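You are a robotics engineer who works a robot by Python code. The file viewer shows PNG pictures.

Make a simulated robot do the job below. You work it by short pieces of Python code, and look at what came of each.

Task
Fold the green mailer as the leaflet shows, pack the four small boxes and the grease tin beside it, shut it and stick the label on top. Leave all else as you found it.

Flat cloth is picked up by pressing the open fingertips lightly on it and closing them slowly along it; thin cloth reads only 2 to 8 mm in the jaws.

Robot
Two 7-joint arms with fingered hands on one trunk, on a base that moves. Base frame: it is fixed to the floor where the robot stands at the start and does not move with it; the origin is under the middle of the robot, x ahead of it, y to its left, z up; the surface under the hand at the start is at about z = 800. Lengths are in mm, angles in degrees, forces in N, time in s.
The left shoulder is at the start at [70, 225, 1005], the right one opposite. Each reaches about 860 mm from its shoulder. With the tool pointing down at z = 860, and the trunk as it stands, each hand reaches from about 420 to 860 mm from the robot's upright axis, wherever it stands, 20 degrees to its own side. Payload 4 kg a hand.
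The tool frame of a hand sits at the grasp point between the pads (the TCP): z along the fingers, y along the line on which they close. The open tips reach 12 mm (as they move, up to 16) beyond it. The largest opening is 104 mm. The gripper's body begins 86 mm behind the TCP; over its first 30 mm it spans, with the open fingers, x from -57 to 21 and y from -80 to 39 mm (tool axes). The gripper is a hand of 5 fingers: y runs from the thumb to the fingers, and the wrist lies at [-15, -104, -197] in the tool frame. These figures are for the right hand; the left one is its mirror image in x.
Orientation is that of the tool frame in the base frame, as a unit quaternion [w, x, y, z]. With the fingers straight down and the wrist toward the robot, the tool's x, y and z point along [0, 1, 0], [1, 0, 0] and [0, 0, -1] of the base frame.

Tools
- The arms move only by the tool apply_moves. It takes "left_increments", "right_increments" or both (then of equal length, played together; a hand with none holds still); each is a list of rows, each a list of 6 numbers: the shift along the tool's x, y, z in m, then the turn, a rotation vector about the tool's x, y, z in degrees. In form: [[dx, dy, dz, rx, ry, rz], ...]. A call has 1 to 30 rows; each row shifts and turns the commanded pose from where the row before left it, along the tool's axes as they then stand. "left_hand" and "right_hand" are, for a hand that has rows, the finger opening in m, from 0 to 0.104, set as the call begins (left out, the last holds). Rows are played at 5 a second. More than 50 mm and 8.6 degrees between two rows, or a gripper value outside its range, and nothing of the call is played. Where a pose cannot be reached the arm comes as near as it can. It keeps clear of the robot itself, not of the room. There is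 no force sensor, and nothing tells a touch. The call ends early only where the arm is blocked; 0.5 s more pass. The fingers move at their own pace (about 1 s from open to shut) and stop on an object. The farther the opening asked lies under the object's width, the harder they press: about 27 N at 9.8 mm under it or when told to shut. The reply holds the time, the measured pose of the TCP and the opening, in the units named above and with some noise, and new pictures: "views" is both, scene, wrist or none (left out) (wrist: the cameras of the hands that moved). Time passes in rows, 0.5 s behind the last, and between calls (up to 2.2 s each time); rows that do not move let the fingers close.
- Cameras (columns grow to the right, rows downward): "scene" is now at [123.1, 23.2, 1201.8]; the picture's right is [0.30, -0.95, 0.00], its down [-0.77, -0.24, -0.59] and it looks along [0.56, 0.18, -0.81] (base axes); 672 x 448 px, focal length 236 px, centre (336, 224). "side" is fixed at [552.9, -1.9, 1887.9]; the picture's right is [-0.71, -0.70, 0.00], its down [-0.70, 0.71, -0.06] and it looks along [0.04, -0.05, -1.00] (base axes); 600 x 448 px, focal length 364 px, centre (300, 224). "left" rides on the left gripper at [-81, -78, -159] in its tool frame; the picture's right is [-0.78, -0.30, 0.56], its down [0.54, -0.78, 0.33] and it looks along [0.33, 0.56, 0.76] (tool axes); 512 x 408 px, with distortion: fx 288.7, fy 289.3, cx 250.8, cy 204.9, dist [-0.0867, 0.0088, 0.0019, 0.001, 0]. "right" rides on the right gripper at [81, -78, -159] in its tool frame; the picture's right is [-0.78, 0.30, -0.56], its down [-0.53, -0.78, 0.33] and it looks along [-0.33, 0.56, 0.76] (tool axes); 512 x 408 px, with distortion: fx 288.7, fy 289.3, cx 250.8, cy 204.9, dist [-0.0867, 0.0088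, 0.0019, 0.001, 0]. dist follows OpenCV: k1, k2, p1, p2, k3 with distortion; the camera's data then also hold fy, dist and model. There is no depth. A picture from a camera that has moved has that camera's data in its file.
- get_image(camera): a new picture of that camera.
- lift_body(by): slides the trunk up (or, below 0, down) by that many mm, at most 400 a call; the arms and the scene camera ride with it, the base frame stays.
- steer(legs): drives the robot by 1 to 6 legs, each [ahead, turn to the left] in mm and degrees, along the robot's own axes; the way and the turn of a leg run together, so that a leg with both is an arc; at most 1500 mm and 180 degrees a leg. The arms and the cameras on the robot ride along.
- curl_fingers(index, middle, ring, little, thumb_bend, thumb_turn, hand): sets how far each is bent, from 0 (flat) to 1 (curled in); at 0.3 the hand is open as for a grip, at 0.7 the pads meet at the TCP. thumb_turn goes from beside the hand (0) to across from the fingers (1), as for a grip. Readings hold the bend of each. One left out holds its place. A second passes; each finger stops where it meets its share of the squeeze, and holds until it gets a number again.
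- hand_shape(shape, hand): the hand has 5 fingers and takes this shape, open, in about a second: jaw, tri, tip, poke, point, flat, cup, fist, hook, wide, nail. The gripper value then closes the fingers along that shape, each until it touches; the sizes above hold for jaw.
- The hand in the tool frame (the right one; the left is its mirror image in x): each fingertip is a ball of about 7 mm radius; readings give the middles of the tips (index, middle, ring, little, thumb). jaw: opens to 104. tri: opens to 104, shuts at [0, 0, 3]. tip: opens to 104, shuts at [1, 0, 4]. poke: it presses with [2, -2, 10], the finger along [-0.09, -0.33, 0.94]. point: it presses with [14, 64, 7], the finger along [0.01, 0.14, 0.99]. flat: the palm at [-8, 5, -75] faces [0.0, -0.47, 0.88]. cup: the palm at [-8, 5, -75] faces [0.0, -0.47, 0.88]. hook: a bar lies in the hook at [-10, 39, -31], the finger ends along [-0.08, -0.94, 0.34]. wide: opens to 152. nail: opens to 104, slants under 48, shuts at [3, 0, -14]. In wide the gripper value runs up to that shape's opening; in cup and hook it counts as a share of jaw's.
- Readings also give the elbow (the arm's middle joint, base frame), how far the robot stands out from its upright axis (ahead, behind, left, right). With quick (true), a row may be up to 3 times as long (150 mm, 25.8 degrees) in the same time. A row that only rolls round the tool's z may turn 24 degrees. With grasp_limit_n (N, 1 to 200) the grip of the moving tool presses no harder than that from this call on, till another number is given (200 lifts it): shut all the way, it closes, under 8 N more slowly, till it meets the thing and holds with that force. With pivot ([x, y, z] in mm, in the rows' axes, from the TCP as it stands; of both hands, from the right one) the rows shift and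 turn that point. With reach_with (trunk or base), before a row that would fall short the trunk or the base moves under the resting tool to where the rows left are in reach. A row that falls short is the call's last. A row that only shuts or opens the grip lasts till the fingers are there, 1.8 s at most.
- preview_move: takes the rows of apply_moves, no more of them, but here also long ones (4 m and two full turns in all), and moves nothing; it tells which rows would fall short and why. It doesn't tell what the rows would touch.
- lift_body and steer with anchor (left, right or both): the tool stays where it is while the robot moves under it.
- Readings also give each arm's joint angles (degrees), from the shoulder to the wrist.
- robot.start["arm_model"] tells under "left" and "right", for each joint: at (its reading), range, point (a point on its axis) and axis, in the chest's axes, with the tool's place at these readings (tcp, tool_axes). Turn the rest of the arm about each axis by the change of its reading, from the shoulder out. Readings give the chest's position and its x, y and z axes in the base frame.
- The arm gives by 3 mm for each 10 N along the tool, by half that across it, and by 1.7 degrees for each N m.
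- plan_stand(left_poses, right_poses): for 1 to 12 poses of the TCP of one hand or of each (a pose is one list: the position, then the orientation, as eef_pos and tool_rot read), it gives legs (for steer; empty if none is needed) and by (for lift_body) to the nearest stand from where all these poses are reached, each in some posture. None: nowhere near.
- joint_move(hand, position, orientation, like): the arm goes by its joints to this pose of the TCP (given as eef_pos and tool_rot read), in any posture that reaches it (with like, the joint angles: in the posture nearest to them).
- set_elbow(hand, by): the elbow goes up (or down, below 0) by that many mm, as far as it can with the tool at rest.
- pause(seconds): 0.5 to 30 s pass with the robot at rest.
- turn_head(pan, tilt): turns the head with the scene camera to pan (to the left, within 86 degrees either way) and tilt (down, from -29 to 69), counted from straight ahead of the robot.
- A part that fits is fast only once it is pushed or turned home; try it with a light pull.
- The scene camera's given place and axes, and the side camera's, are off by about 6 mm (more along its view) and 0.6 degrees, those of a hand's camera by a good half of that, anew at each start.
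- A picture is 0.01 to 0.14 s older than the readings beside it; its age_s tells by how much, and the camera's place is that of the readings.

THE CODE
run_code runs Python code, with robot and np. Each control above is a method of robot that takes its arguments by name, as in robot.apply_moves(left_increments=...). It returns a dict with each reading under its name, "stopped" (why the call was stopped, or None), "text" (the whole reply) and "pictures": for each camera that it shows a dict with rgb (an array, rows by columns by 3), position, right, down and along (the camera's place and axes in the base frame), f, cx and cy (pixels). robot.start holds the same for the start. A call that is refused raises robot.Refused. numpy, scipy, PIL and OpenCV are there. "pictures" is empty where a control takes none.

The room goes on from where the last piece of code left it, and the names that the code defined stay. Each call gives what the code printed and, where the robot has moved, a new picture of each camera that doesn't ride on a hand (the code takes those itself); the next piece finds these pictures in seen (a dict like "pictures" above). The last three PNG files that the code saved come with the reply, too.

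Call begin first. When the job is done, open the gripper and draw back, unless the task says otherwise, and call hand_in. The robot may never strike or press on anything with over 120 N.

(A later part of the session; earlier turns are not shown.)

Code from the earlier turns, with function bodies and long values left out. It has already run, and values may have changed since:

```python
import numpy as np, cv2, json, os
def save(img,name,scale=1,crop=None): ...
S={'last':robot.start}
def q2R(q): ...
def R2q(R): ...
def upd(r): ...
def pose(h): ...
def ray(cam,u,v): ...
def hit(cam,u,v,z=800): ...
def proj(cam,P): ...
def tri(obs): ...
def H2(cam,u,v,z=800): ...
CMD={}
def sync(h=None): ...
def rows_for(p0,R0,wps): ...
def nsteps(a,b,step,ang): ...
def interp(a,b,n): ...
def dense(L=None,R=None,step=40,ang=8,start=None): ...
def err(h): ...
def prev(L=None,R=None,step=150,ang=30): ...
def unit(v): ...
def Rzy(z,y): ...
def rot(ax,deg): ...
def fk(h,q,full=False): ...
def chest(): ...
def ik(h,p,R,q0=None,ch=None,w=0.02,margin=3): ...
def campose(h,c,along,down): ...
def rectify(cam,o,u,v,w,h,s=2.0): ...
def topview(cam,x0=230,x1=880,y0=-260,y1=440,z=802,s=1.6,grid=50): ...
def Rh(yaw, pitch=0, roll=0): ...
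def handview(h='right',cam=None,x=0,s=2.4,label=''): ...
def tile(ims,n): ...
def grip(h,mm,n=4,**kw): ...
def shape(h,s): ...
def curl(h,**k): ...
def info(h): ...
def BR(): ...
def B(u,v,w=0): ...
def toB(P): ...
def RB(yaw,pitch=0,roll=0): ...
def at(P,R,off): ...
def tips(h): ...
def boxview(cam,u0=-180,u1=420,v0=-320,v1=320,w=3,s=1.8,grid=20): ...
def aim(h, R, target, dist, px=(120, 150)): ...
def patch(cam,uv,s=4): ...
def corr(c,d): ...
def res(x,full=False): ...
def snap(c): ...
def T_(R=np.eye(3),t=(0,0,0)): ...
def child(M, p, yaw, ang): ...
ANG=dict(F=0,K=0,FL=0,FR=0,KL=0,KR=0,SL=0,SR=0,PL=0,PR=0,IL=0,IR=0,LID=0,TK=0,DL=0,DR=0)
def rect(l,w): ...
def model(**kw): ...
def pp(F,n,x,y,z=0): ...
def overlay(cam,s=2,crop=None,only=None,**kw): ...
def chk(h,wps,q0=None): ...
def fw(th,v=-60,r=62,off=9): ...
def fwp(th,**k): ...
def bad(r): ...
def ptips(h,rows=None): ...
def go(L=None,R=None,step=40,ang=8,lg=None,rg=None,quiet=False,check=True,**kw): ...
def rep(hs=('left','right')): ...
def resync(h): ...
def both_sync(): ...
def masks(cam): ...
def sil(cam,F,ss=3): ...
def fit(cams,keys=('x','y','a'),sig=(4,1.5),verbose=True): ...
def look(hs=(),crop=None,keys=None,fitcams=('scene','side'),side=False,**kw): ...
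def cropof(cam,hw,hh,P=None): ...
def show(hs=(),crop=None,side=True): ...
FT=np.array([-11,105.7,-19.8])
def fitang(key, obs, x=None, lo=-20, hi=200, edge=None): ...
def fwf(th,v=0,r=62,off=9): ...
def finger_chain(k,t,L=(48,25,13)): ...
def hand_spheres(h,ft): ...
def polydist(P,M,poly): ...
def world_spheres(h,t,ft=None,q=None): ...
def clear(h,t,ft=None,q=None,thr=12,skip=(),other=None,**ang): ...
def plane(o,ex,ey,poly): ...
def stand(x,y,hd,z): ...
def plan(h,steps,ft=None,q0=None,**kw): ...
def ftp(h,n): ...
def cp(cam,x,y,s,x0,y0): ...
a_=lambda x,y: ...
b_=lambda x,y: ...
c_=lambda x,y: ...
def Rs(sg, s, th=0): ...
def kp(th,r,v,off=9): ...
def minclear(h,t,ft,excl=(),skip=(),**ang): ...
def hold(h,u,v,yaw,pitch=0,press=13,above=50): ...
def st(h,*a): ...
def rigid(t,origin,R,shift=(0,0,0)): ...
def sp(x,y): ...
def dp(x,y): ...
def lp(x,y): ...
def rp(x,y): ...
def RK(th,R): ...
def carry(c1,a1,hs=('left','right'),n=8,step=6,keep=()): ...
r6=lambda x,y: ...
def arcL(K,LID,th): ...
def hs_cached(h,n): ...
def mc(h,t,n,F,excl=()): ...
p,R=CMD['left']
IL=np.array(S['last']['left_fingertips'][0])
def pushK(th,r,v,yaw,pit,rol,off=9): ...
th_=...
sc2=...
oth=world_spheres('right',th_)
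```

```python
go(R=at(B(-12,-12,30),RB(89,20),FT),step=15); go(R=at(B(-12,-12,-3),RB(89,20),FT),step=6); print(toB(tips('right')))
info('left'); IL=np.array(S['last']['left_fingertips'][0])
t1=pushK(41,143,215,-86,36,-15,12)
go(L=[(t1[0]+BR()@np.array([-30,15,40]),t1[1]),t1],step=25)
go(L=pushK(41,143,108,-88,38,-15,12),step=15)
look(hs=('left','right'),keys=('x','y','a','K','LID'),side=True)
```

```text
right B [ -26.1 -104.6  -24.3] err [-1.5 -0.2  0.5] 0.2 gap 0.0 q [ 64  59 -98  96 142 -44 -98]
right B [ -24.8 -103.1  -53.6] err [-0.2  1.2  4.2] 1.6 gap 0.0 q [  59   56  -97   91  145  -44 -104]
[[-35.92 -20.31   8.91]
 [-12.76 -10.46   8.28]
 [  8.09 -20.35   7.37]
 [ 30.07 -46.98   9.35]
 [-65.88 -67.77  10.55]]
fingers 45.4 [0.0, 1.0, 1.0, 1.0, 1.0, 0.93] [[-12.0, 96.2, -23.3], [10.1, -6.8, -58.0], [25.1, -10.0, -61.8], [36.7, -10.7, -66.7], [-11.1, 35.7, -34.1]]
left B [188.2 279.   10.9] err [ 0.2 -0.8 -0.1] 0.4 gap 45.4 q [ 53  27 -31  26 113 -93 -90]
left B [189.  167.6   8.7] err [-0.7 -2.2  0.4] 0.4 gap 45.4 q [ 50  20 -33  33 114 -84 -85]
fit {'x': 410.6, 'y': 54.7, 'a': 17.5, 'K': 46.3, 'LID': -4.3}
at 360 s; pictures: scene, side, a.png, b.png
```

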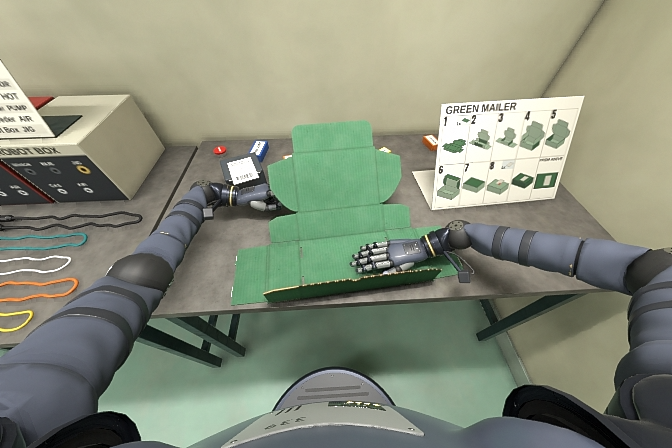

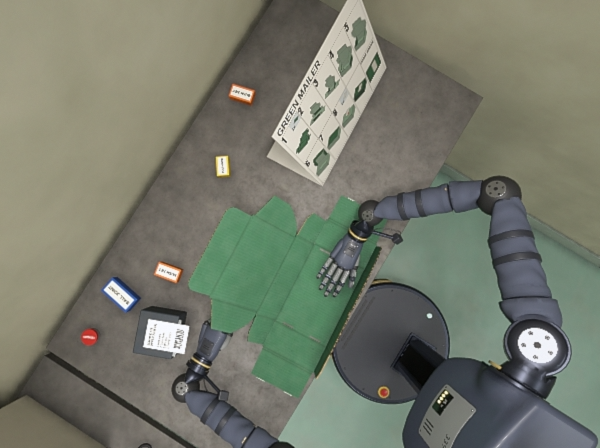

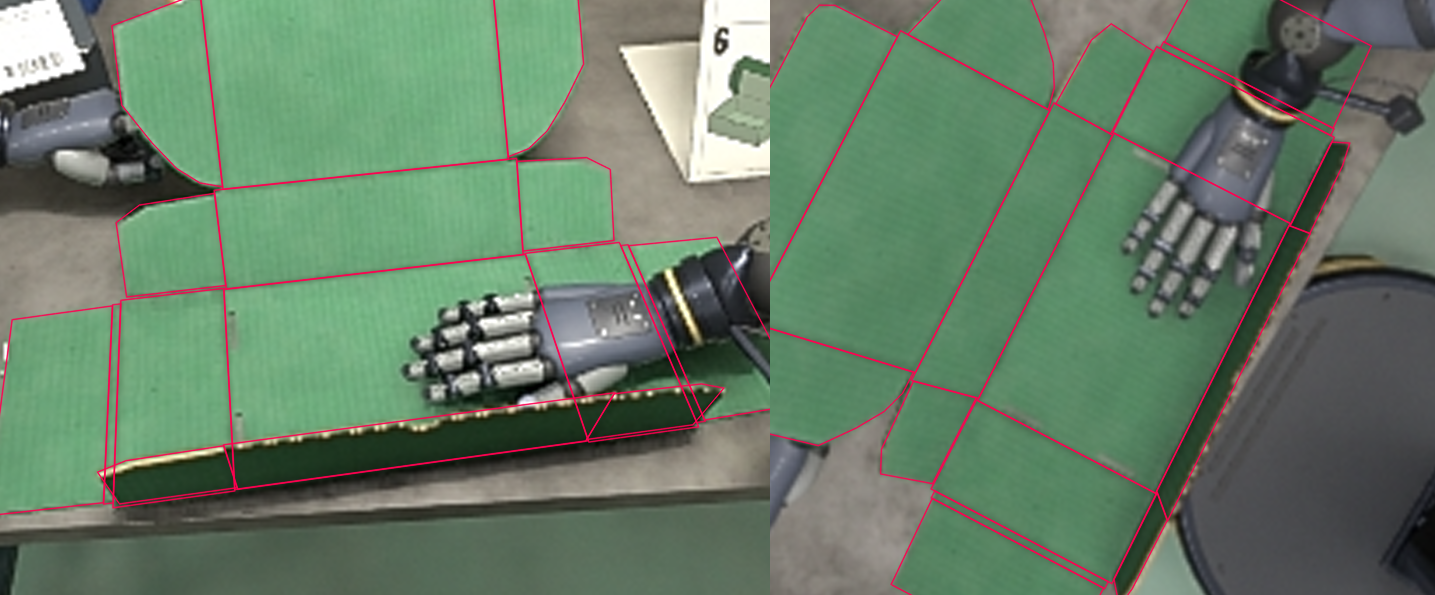

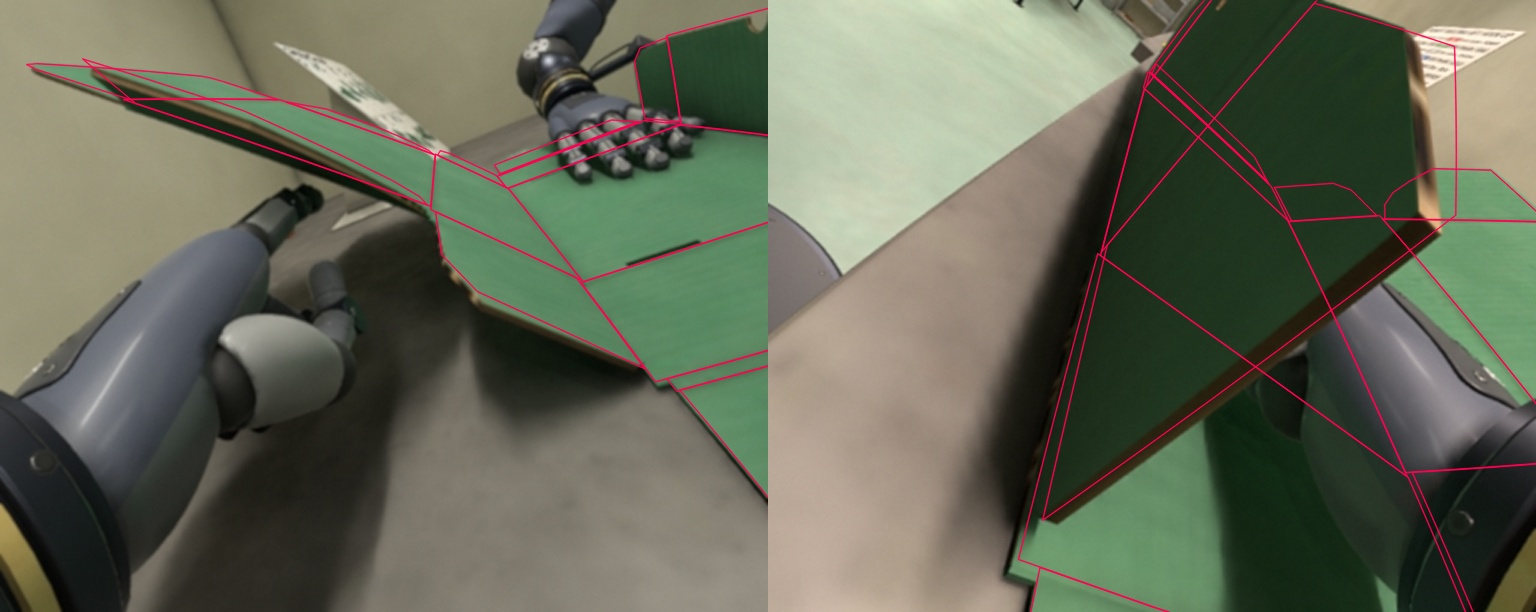

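```python
go(L=[pushK(*s) for s in sc2[:6]],step=10,ang=5); info('left')
look(hs=('left','right'),keys=('x','y','a','K','LID'),side=True,K=115,LID=5)
```

```text
left B [ 78.4 114.7  44.8] err [-1.1 -0.3  1.7] 0.2 gap 46.8 q [ 40  33 -43  92  93 -70 -67]
fingers 46.8 [0.0, 1.0, 1.0, 1.0, 1.0, 0.93] [[-14.0, 98.7, -26.8], [10.1, -6.8, -58.0], [25.1, -10.0, -61.8], [36.7, -10.7, -66.7], [-11.5, 35.8, -34.3]]
fit {'x': 409.7, 'y': 54.7, 'a': 17.5, 'K': 124.3, 'LID': -3.8}
at 365 s; pictures: scene, side, a.png, b.png
```

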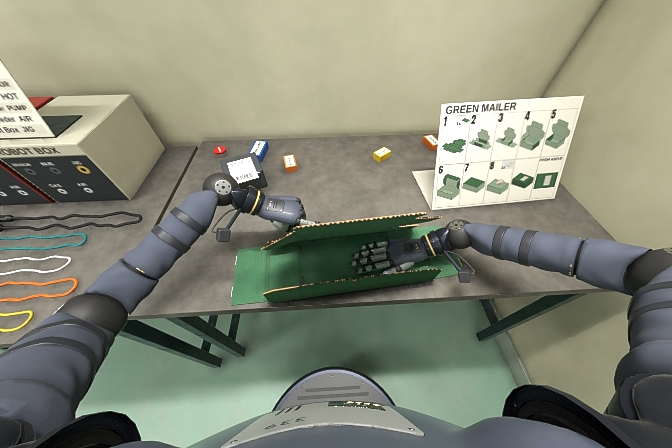

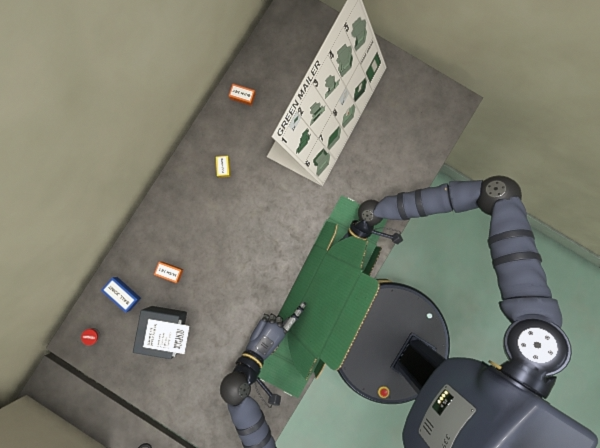

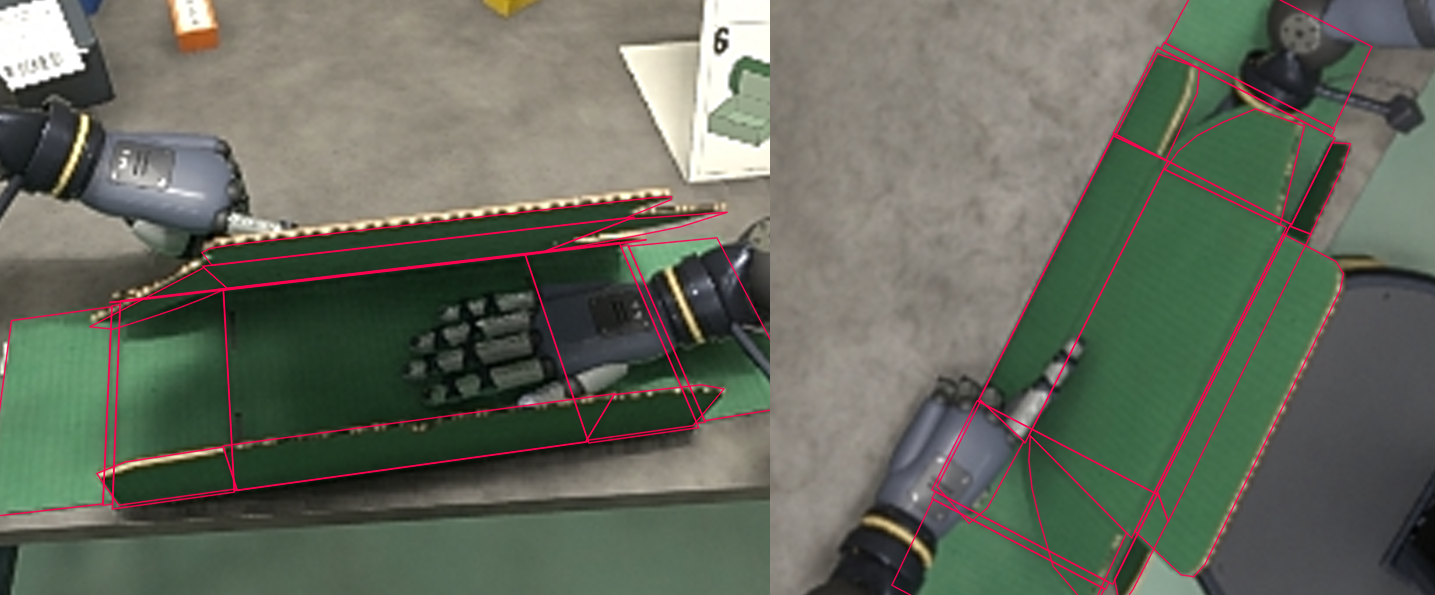

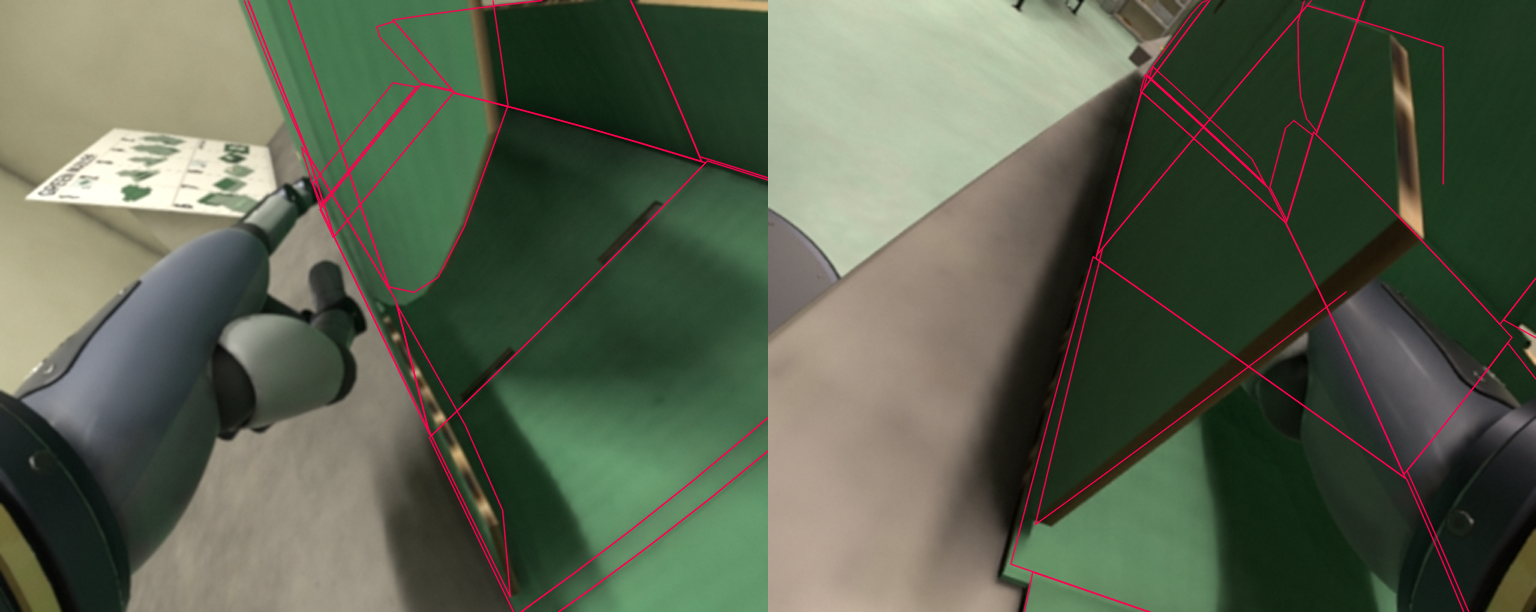

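```python
go(L=[pushK(130,98,35,-102,16,15),pushK(135,98,35,-102,15,19)],step=8,ang=5)
c1=snap('left'); c2=snap('side')
go(L=[pushK(*s,off=10) for s in (sc2[5],sc2[4],sc2[3])]+[pushK(78,105,50,-102,22,-12,12)],step=10,ang=5)
look(hs=('left','right'),keys=('x','y','a','K','LID'),side=True,K=87,LID=0)
save(np.hstack([overlay(c1,1.5,K=133,LID=7)[:595],overlay(c2,3.5,cropof(c2,95,85),K=133,LID=7)]),'c.png')
```

```text
left B [ 64.1 117.2  42. ] err [-1.1 -0.3  0.5] 0.5 gap 49.9 q [ 36  37 -44 104  83 -63 -64]
left B [133.  125.4  39.3] err [-1.  -0.8  0.4] 0.3 gap 47.0 q [ 51  22 -42  55 106 -87 -74]
fit {'x': 409.7, 'y': 54.3, 'a': 17.6, 'K': 91.8, 'LID': -1.6}
at 369 s; pictures: scene, side, a.png, b.png, c.png
```

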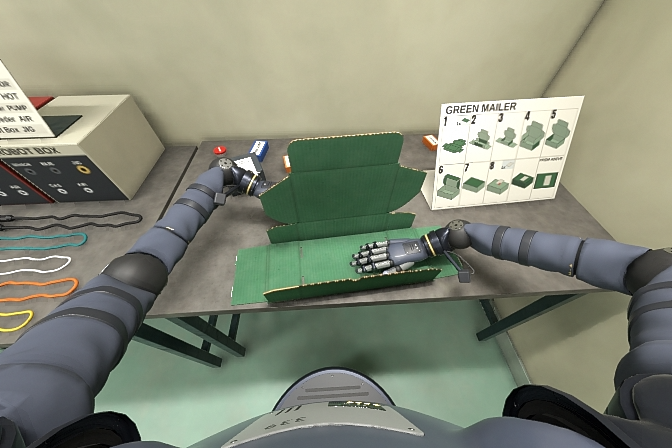

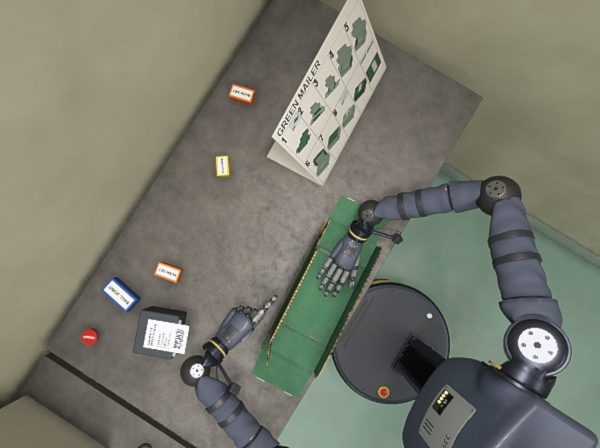

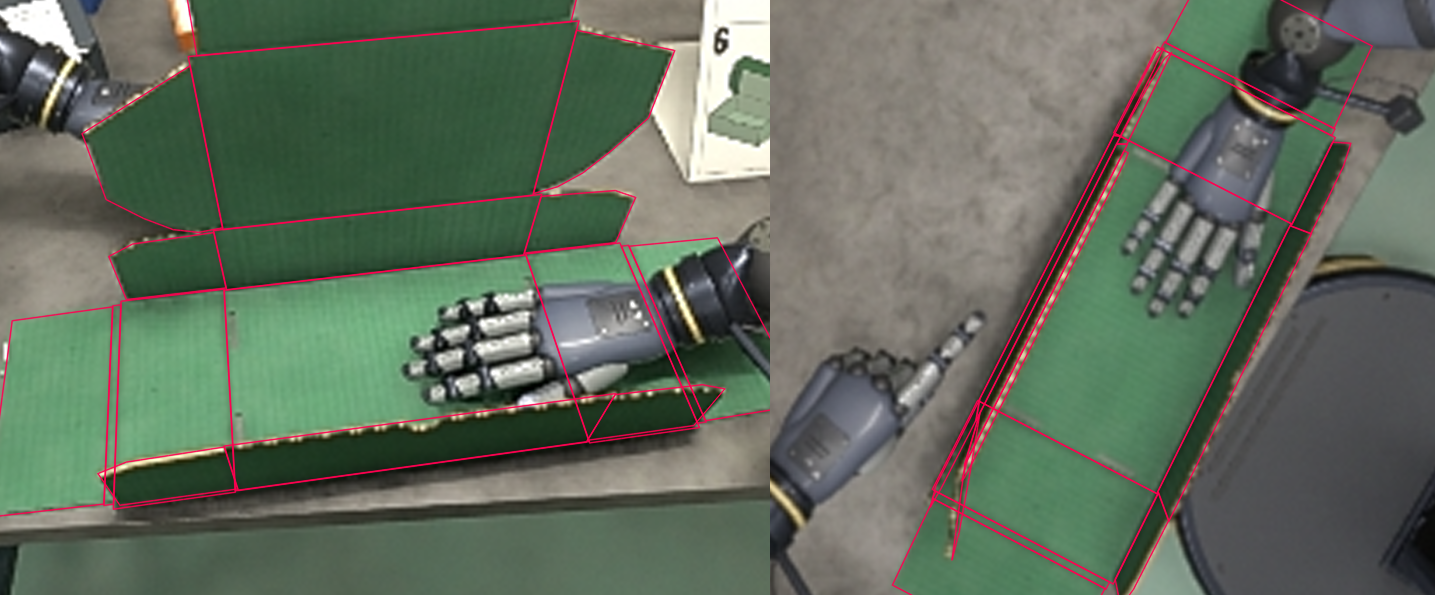

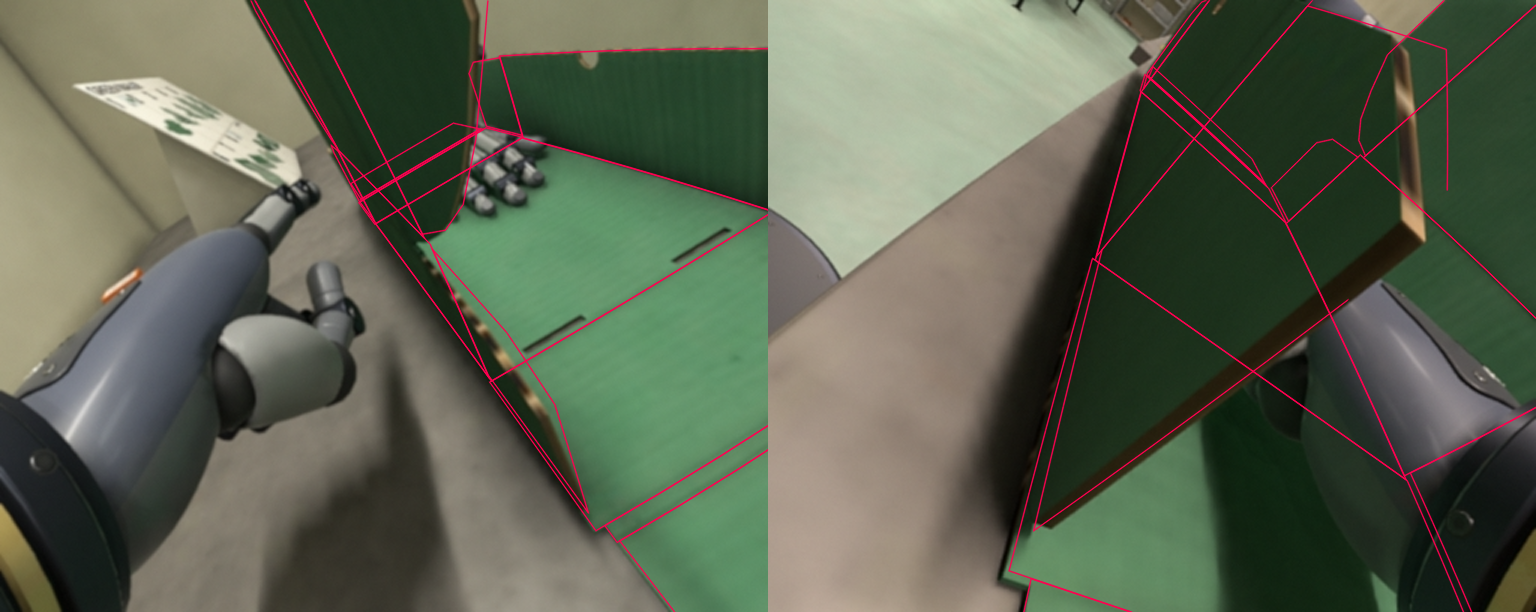

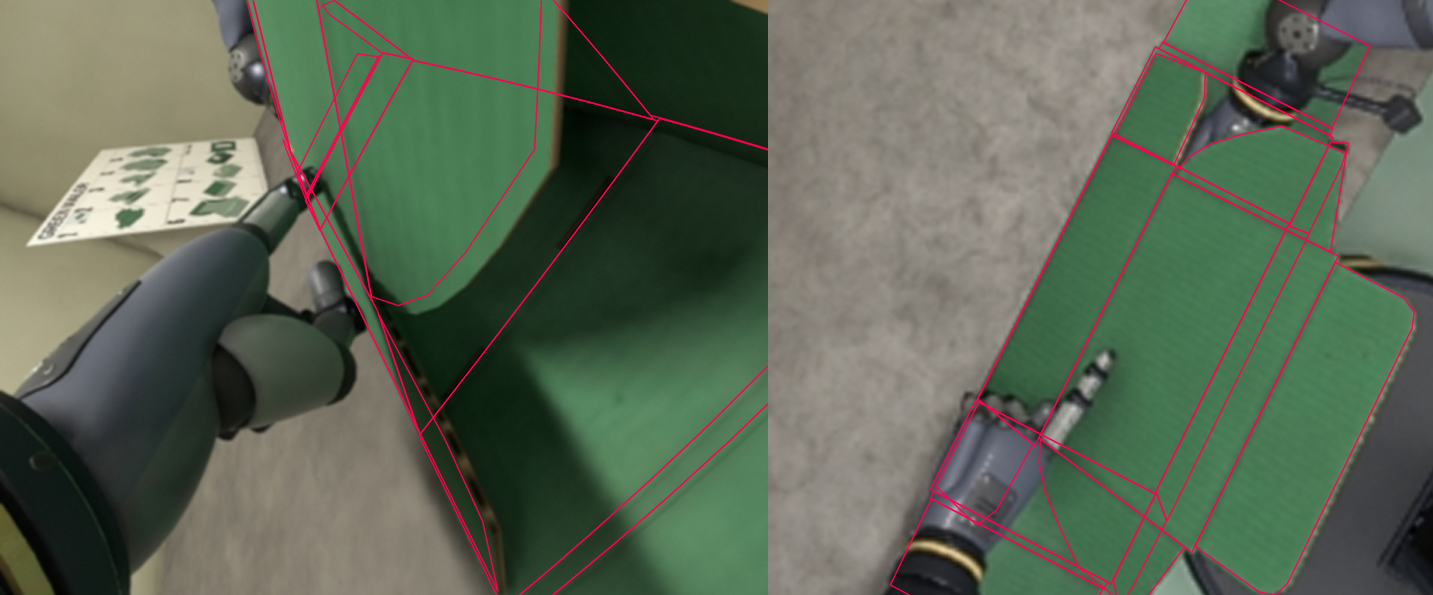

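```python
ANG.update(K=90.5,LID=-1,F=87)
def earp(sg,fb,a,yaw,pit=12,r=58,w=42,off=8.5,tip=None):
    t=np.radians(a); u=fb*(84.5-r*np.sin(t)+off*np.cos(t)); v=sg*(125+r*np.cos(t)+off*np.sin(t))
    if fb<0: u-=2
    return at(B(u,v,w),RB(-sg*yaw,pit),tip if tip is not None else IL*np.array([sg,1,1]))
eK=((-8,100),(15,97),(35,92),(55,86),(75,80),(95,76),(112,74),(130,72))
eF=((-8,70),(15,72),(35,76),(55,80),(75,84),(95,88),(112,90),(130,92))
oth=world_spheres('right',pose('right'))
plan('left',[(earp(1,1,a,y),dict(KL=max(a,0))) for a,y in eK],other=oth,thr=10)
plan('left',[(earp(1,-1,a,y),dict(KL=88,FL=max(a,0))) for a,y in eF],other=oth,thr=10)
p,R=CMD['left']
plan('left',[(t,{}) for t in interp(CMD['left'],(p+BR()@np.array([0,150,0]),R),3)+interp((p+BR()@np.array([0,150,0]),R),earp(1,1,-8,100,off=12),3)],thr=10);
```

```text
[128 267  -1] [ 43  39 -40  69 101 -84 -84]  KL:indexT+8
[100 270  -1] [ 37  44 -38  79 101 -79 -78]  KL:indexT+0,indexM+4
[ 73 266  -1] [ 30  48 -36  89 101 -72 -71]  KL:indexT+0,indexM+6
[ 48 255  -1] [ 24  52 -35  99  98 -63 -63]  KL:indexT-1,indexM+7
[ 27 238  -1] [ 19  54 -35 107  91 -56 -52]  KL:indexT-1,indexM+8
[ 16 218  -1] [ 18  54 -35 112  84 -52 -42]  KL:indexT-1,indexM+8
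[ 14 200  -1] [ 18  51 -36 114  78 -51 -36]  KL:indexT-2,indexM+8
[ 18 183  -1] [ 19  49 -38 114  73 -51 -31]  KL:indexT-2,indexM+7
[-122  269   -1] [ 16  87 -64 135  73 -13 -27]  FL:indexT+7,indexM+9
[-96 272  -1] [ 19  84 -61 131  90 -19 -42]  FL:indexT-1,indexM+3
[-70 267  -1] [ 22  79 -58 125  98 -27 -50]  FL:indexT-1,indexM+5
[-48 255  -1] [ 26  74 -57 121 100 -34 -54]  FL:indexT-1,indexM+7
[-30 238  -1] [ 30  68 -58 116 100 -40 -55]  FL:indexT-1,indexM+8
[-19 218  -1] [ 33  63 -58 113 100 -45 -56]  FL:indexT-1,indexM+8
[-18 200  -1] [ 35  59 -59 112  98 -47 -55]  FL:indexT-1,indexM+8
[-21 183  -1] [ 36  57 -60 112  96 -48 -53]  FL:indexT-1,indexM+7
[134 177  39] [ 50  26 -40  55 107 -90 -77]  
[134 227  39] [ 50  30 -39  53 109 -95 -80]  
[134 277  39] [ 51  33 -38  49 110 -99 -85]  
[133 273  26] [ 48  35 -38  56 107 -94 -85]  
[133 270  12] [ 46  37 -39  62 104 -89 -84]  
[132 267  -1] [ 43  38 -40  68 100 -84 -84]
at 369 s; pictures: none, as the robot has not moved
```

```python
p,R=CMD['right']; go(R=(p-np.array([0,0,3.]),R),step=4,quiet=True)
p,R=CMD['left']; go(L=[(p+BR()@np.array([0,150,0]),R),earp(1,1,-8,100,off=12)],step=25)
go(L=[earp(1,1,a,y) for a,y in eK],step=10,ang=5); c1=snap('left'); c2=snap('side')
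go(L=[earp(1,1,a,y,off=11) for a,y in ((112,74),(95,76),(75,80))],step=12)
look(hs=('left',),keys=('x','y','a','K'),side=True,KL=88)
save(np.hstack([overlay(c1,1.5,KL=130)[:595],overlay(c2,3.5,cropof(c2,95,85),KL=130)]),'c.png')
```

```text
left B [130.4 266.9   0. ] err [-1.4  0.3  0.8] 0.4 gap 45.8 q [ 44  39 -41  68 101 -83 -84]
left B [ 17.6 181.1   0.2] err [-0.8 -1.8  1. ] 0.1 gap 44.2 q [ 21  51 -41 115  74 -49 -30]
left B [ 26.6 241.7   0.6] err [-1.   1.   1.4] 0.3 gap 46.0 q [ 21  56 -37 108  94 -54 -52]
fit {'x': 405.9, 'y': 51.8, 'a': 20.3, 'K': 76.9}
at 379 s; pictures: scene, side, a.png, b.png, c.png
```

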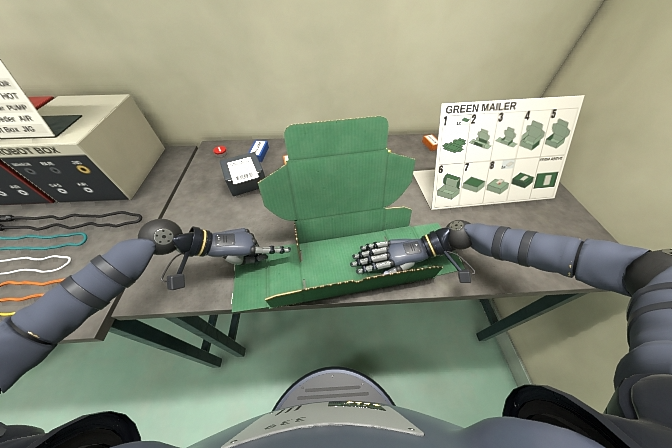

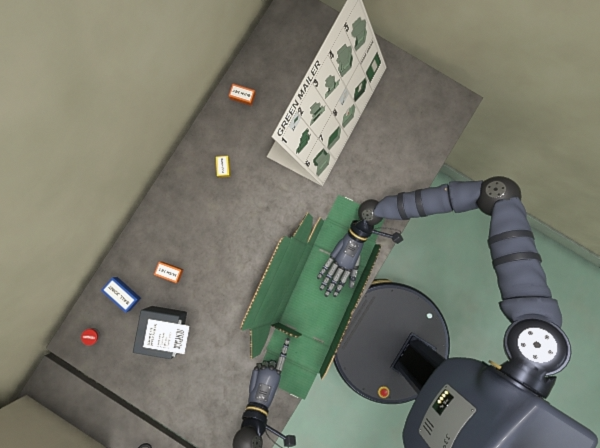

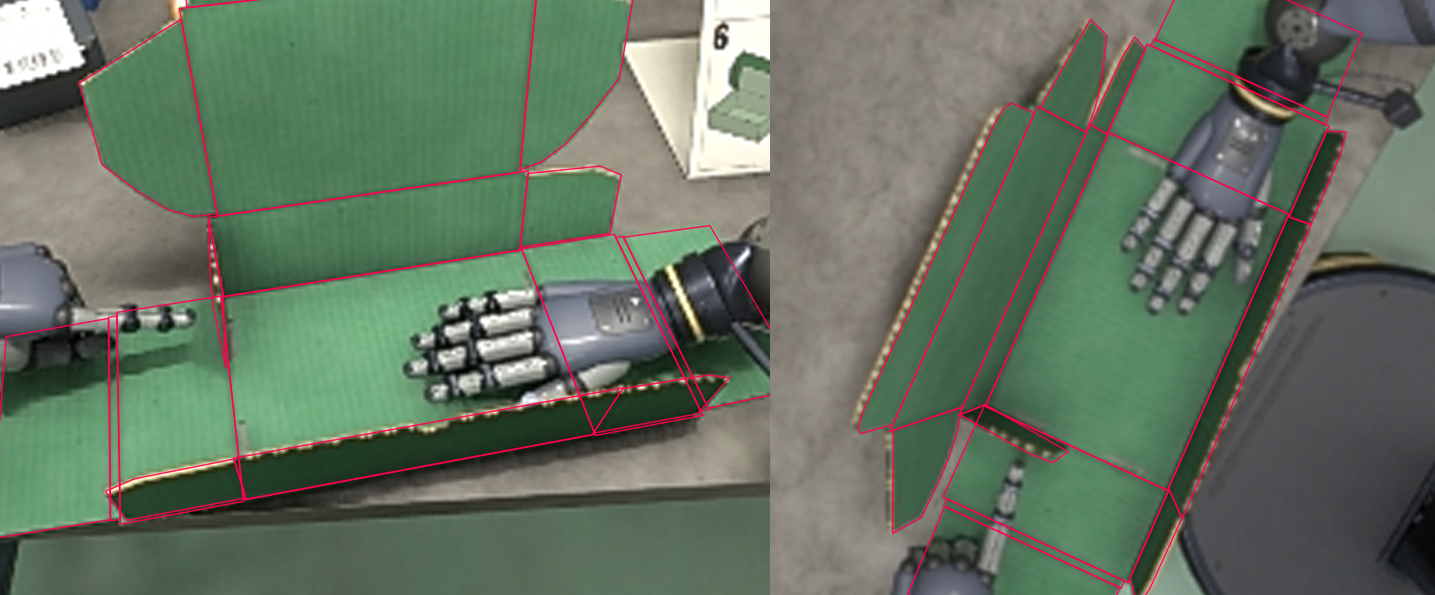

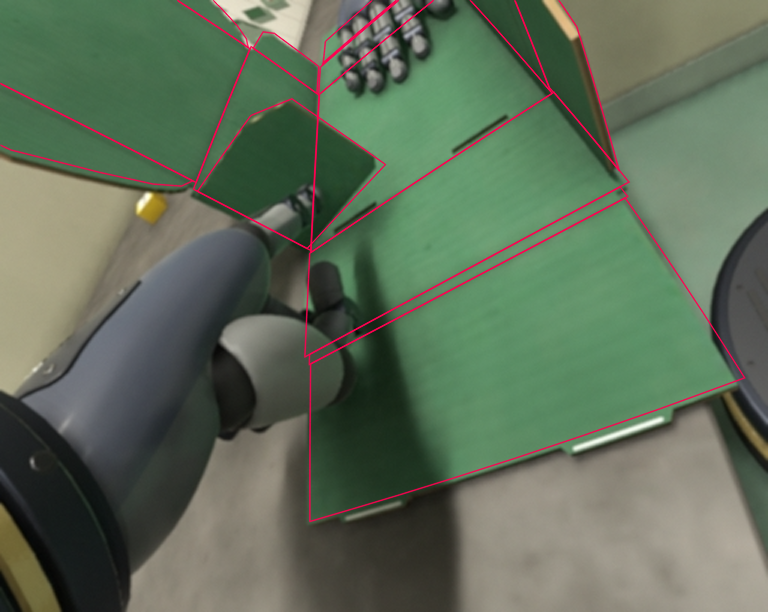

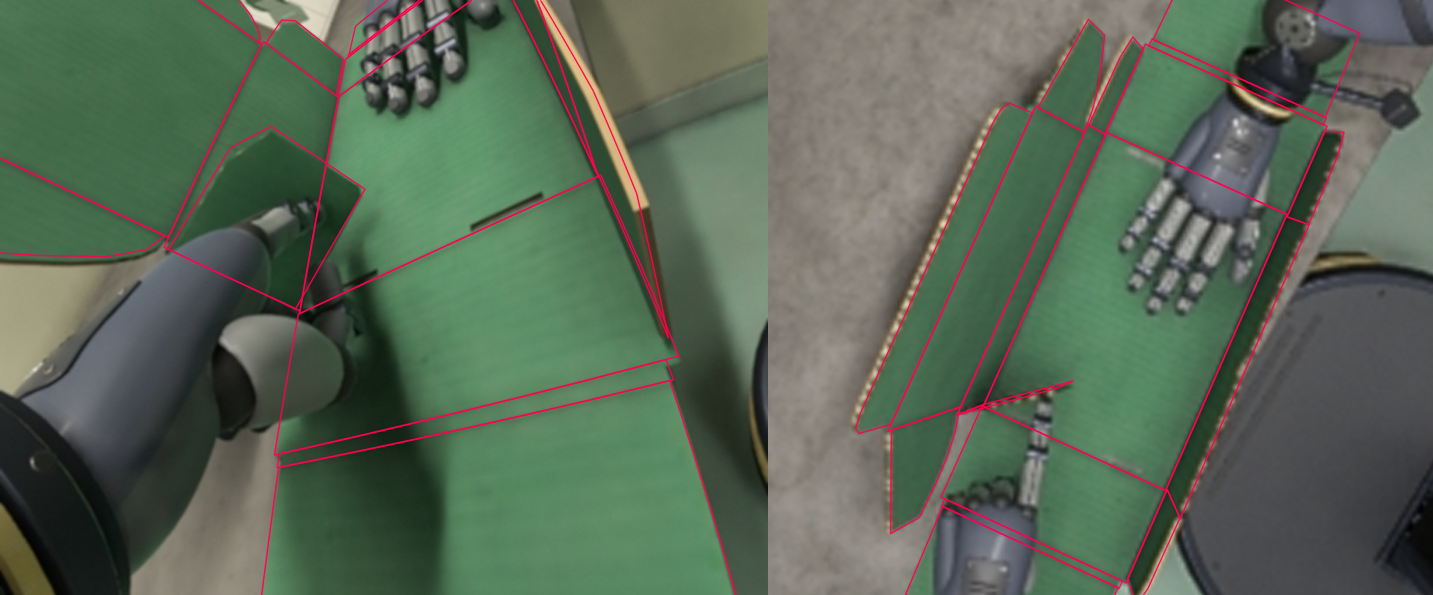

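```python
ANG['KL']=90
p,R=CMD['left']
go(L=[(p+BR()@np.array([-20,90,10]),R),earp(1,-1,-8,70,off=12,r=100,w=50),earp(1,-1,-8,70,off=12)],step=25)
go(L=[earp(1,-1,a,y,w=38) for a,y in eF],step=10,ang=5); c1=snap('left'); c2=snap('side')
go(L=[earp(1,-1,a,y,off=11,w=38) for a,y in ((112,90),(95,88),(75,84))],step=12)
look(hs=('left',),keys=('x','y','a','K'),side=True,FL=88,F=82)
save(np.hstack([overlay(c1,1.5,FL=130)[:595],overlay(c2,3.5,cropof(c2,95,85),FL=130)]),'c.png')
```

```text
left B [-127.3  267.1   -0.7] err [-1.6 -1.6  0.1] 0.3 gap 46.6 q [-63 103   5 140 150  11 -99]
PREVIEW(n=20): left hand would fall short: row 18, 19, 20 (row 18: joint 1, 2 at its end (1 is at the shoulder); short by 9.0 mm and 1.0 degrees; another posture of the arm reaches the last pose; with reach_with the robot looks for a place from which the rows are in reach)
Traceback (most recent call last):
  File "code77", line 5, in <module>
    go(L=[earp(1,-1,a,y,w=38) for a,y in eF],step=10,ang=5); c1=snap('left'); c2=snap('side')
    ~~^^^^^^^^^^^^^^^^^^^^^^^^^^^^^^^^^^^^^^^^^^^^^^^^^^^^^
RuntimeError: not in reach
at 383 s; pictures: scene, side
```

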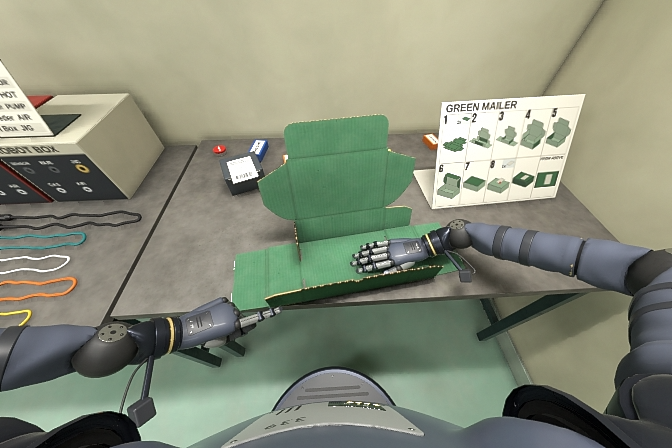

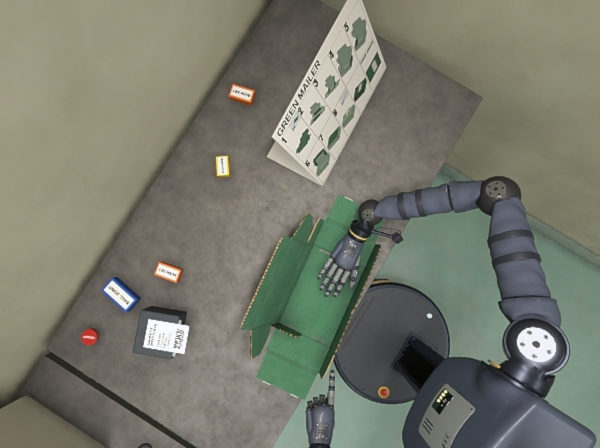

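```python
print(S['last']['left_elbow'])
r=upd(robot.set_elbow(hand='left',by=-130)); print(S['last']['left_elbow'],S['last']['left_joint angles'],bad(r)); print(resync('left'))
prev(L=[earp(1,-1,a,y,w=38) for a,y in eF]);
```

```text
[-2.0, 581.7, 1173.9]
[-5.6, 580.1, 1172.3] [-62.5, 102.8, 4.6, 140.0, 149.5, 11.1, -98.9] ['left hand out of reach, approached as far as the arm can: row 1']
[0.15 1.54 0.67]
left hand would fall short: row 7, 8 (row 7: joint 1, 2 at its end (1 is at the shoulder); short by 17.0 mm and 2.0 degrees; another posture of the arm reaches the last pose; with reach_with the robot looks for a place from which the rows are in reach)
left fingertips at the last pose, as now bent (base frame): [[340.0, 126.0, 841.0], [326.0, 237.0, 850.0], [339.0, 246.0, 853.0], [350.0, 250.0, 858.0], [321.0, 186.0, 836.0]]
at 383 s; pictures: scene, side
```

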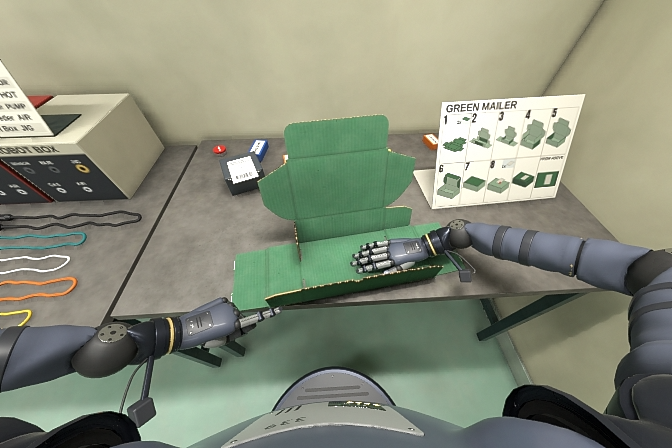

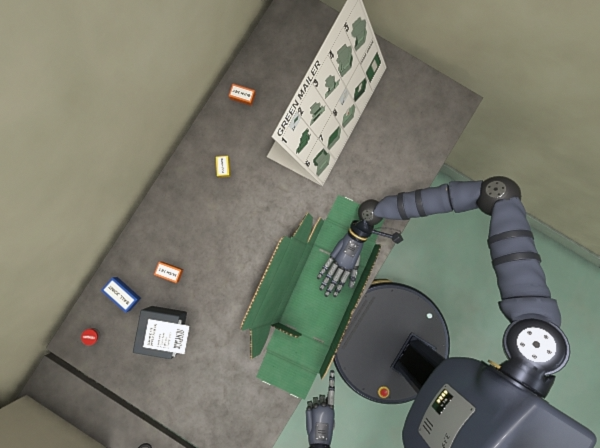

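```python
go(L=[earp(1,-1,-8,70,off=12,r=110,w=55),(B(0,330,30),RB(-80,12))],step=25)
r=upd(robot.steer(legs=[[-70,0],[0,4]],anchor='right')); print(S['last']['robot x, y, heading'],bad(r)); print(err('right')); print(both_sync()); rep()
look(keys=('x','y','a','K'),side=True)
```

```text
left B [ -0.  331.5  28.8] err [-0.   1.5 -1.2] 0.2 gap 46.9 q [  5  80 -28 115 117 -44 -67]
[-96.1, 2.6, 15.9] []
(array([0.15, 4.23, 7.26]), 2.6)
(array([-0.76, -0.15,  0.41]), array([ 0.72, -0.4 , -0.57]))
left B [-84.3 368.4  28.7] err [ 0.8 -0.1 -0.4] 0.0 gap 46.9 q [  4  79 -28 115 116 -43 -68]
right B [-22.7 -98.1 -53.5] err [-0.5  0.6  0.6] 0.0 gap 0.0 q [  59   52  -93   77  150  -52 -107]
fit {'x': 409.4, 'y': 60.5, 'a': 19.4, 'K': 77.4}
at 389 s; pictures: scene, side, a.png
```

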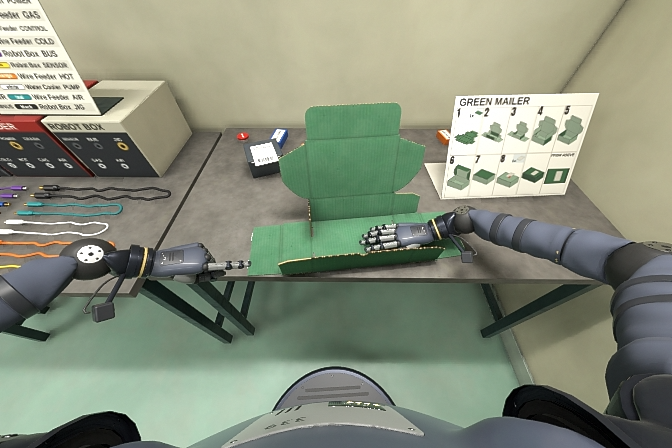

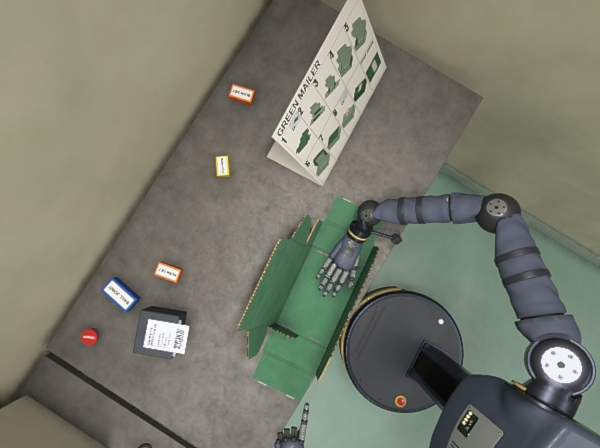

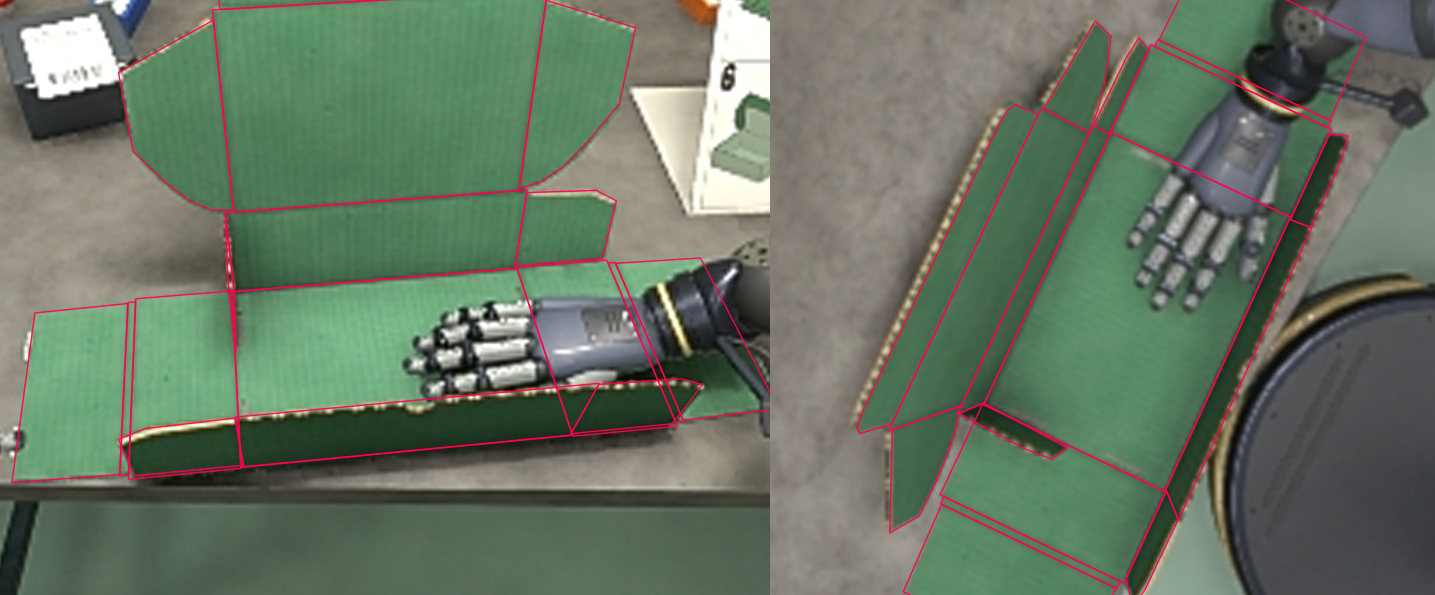

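```python
p,R=CMD['right']; go(R=(p-np.array([0,0,11.]),R),step=4); print(toB(tips('right'))[:,2])
r=upd(robot.set_elbow(hand='left',by=-80)); print(S['last']['left_elbow'],S['last']['left_joint angles'],bad(r)); resync('left')
go(L=[earp(1,-1,-8,70,off=12,r=110,w=50),earp(1,-1,-8,70,off=12)],step=25)
go(L=[earp(1,-1,a,y,w=38) for a,y in eF],step=10,ang=5); c1=snap('left'); c2=snap('side')
go(L=[earp(1,-1,a,y,off=11,w=38) for a,y in ((112,90),(95,88),(75,84))],step=12)
look(hs=('left',),keys=('x','y','a','K'),side=True,FL=88,F=82)
save(np.hstack([overlay(c1,1.5,FL=130)[:595],overlay(c2,3.5,cropof(c2,95,85),FL=130)]),'c.png')
```

```text
right B [ -25.5 -104.5  -55.8] err [1.4 1.6 9.3] 2.6 gap 0.0 q [  54   52  -86   75  148  -55 -108]
[ 7.75  7.51  7.51  9.92 10.47]
[-175.5, 516.2, 1013.4] [-9.4, 63.5, -3.5, 114.7, 101.9, -59.5, -60.3] []
left B [-124.3  270.3   -1.4] err [ 1.4  1.5 -0.6] 0.2 gap 46.9 q [ -8  55 -16 126  77 -51 -39]
left B [-22.4 183.2  -5.5] err [-0.9  0.2 -0.7] 0.3 gap 45.7 q [ 28  34 -35  96  84 -73 -58]
left B [-30.6 241.8  -5.2] err [ 0.1  1.1 -0.4] 0.1 gap 47.2 q [ 20  42 -28 102  86 -68 -56]
fit {'x': 407.8, 'y': 58.3, 'a': 19.5, 'K': 77.0}
at 400 s; pictures: scene, side, a.png, b.png, c.png
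```

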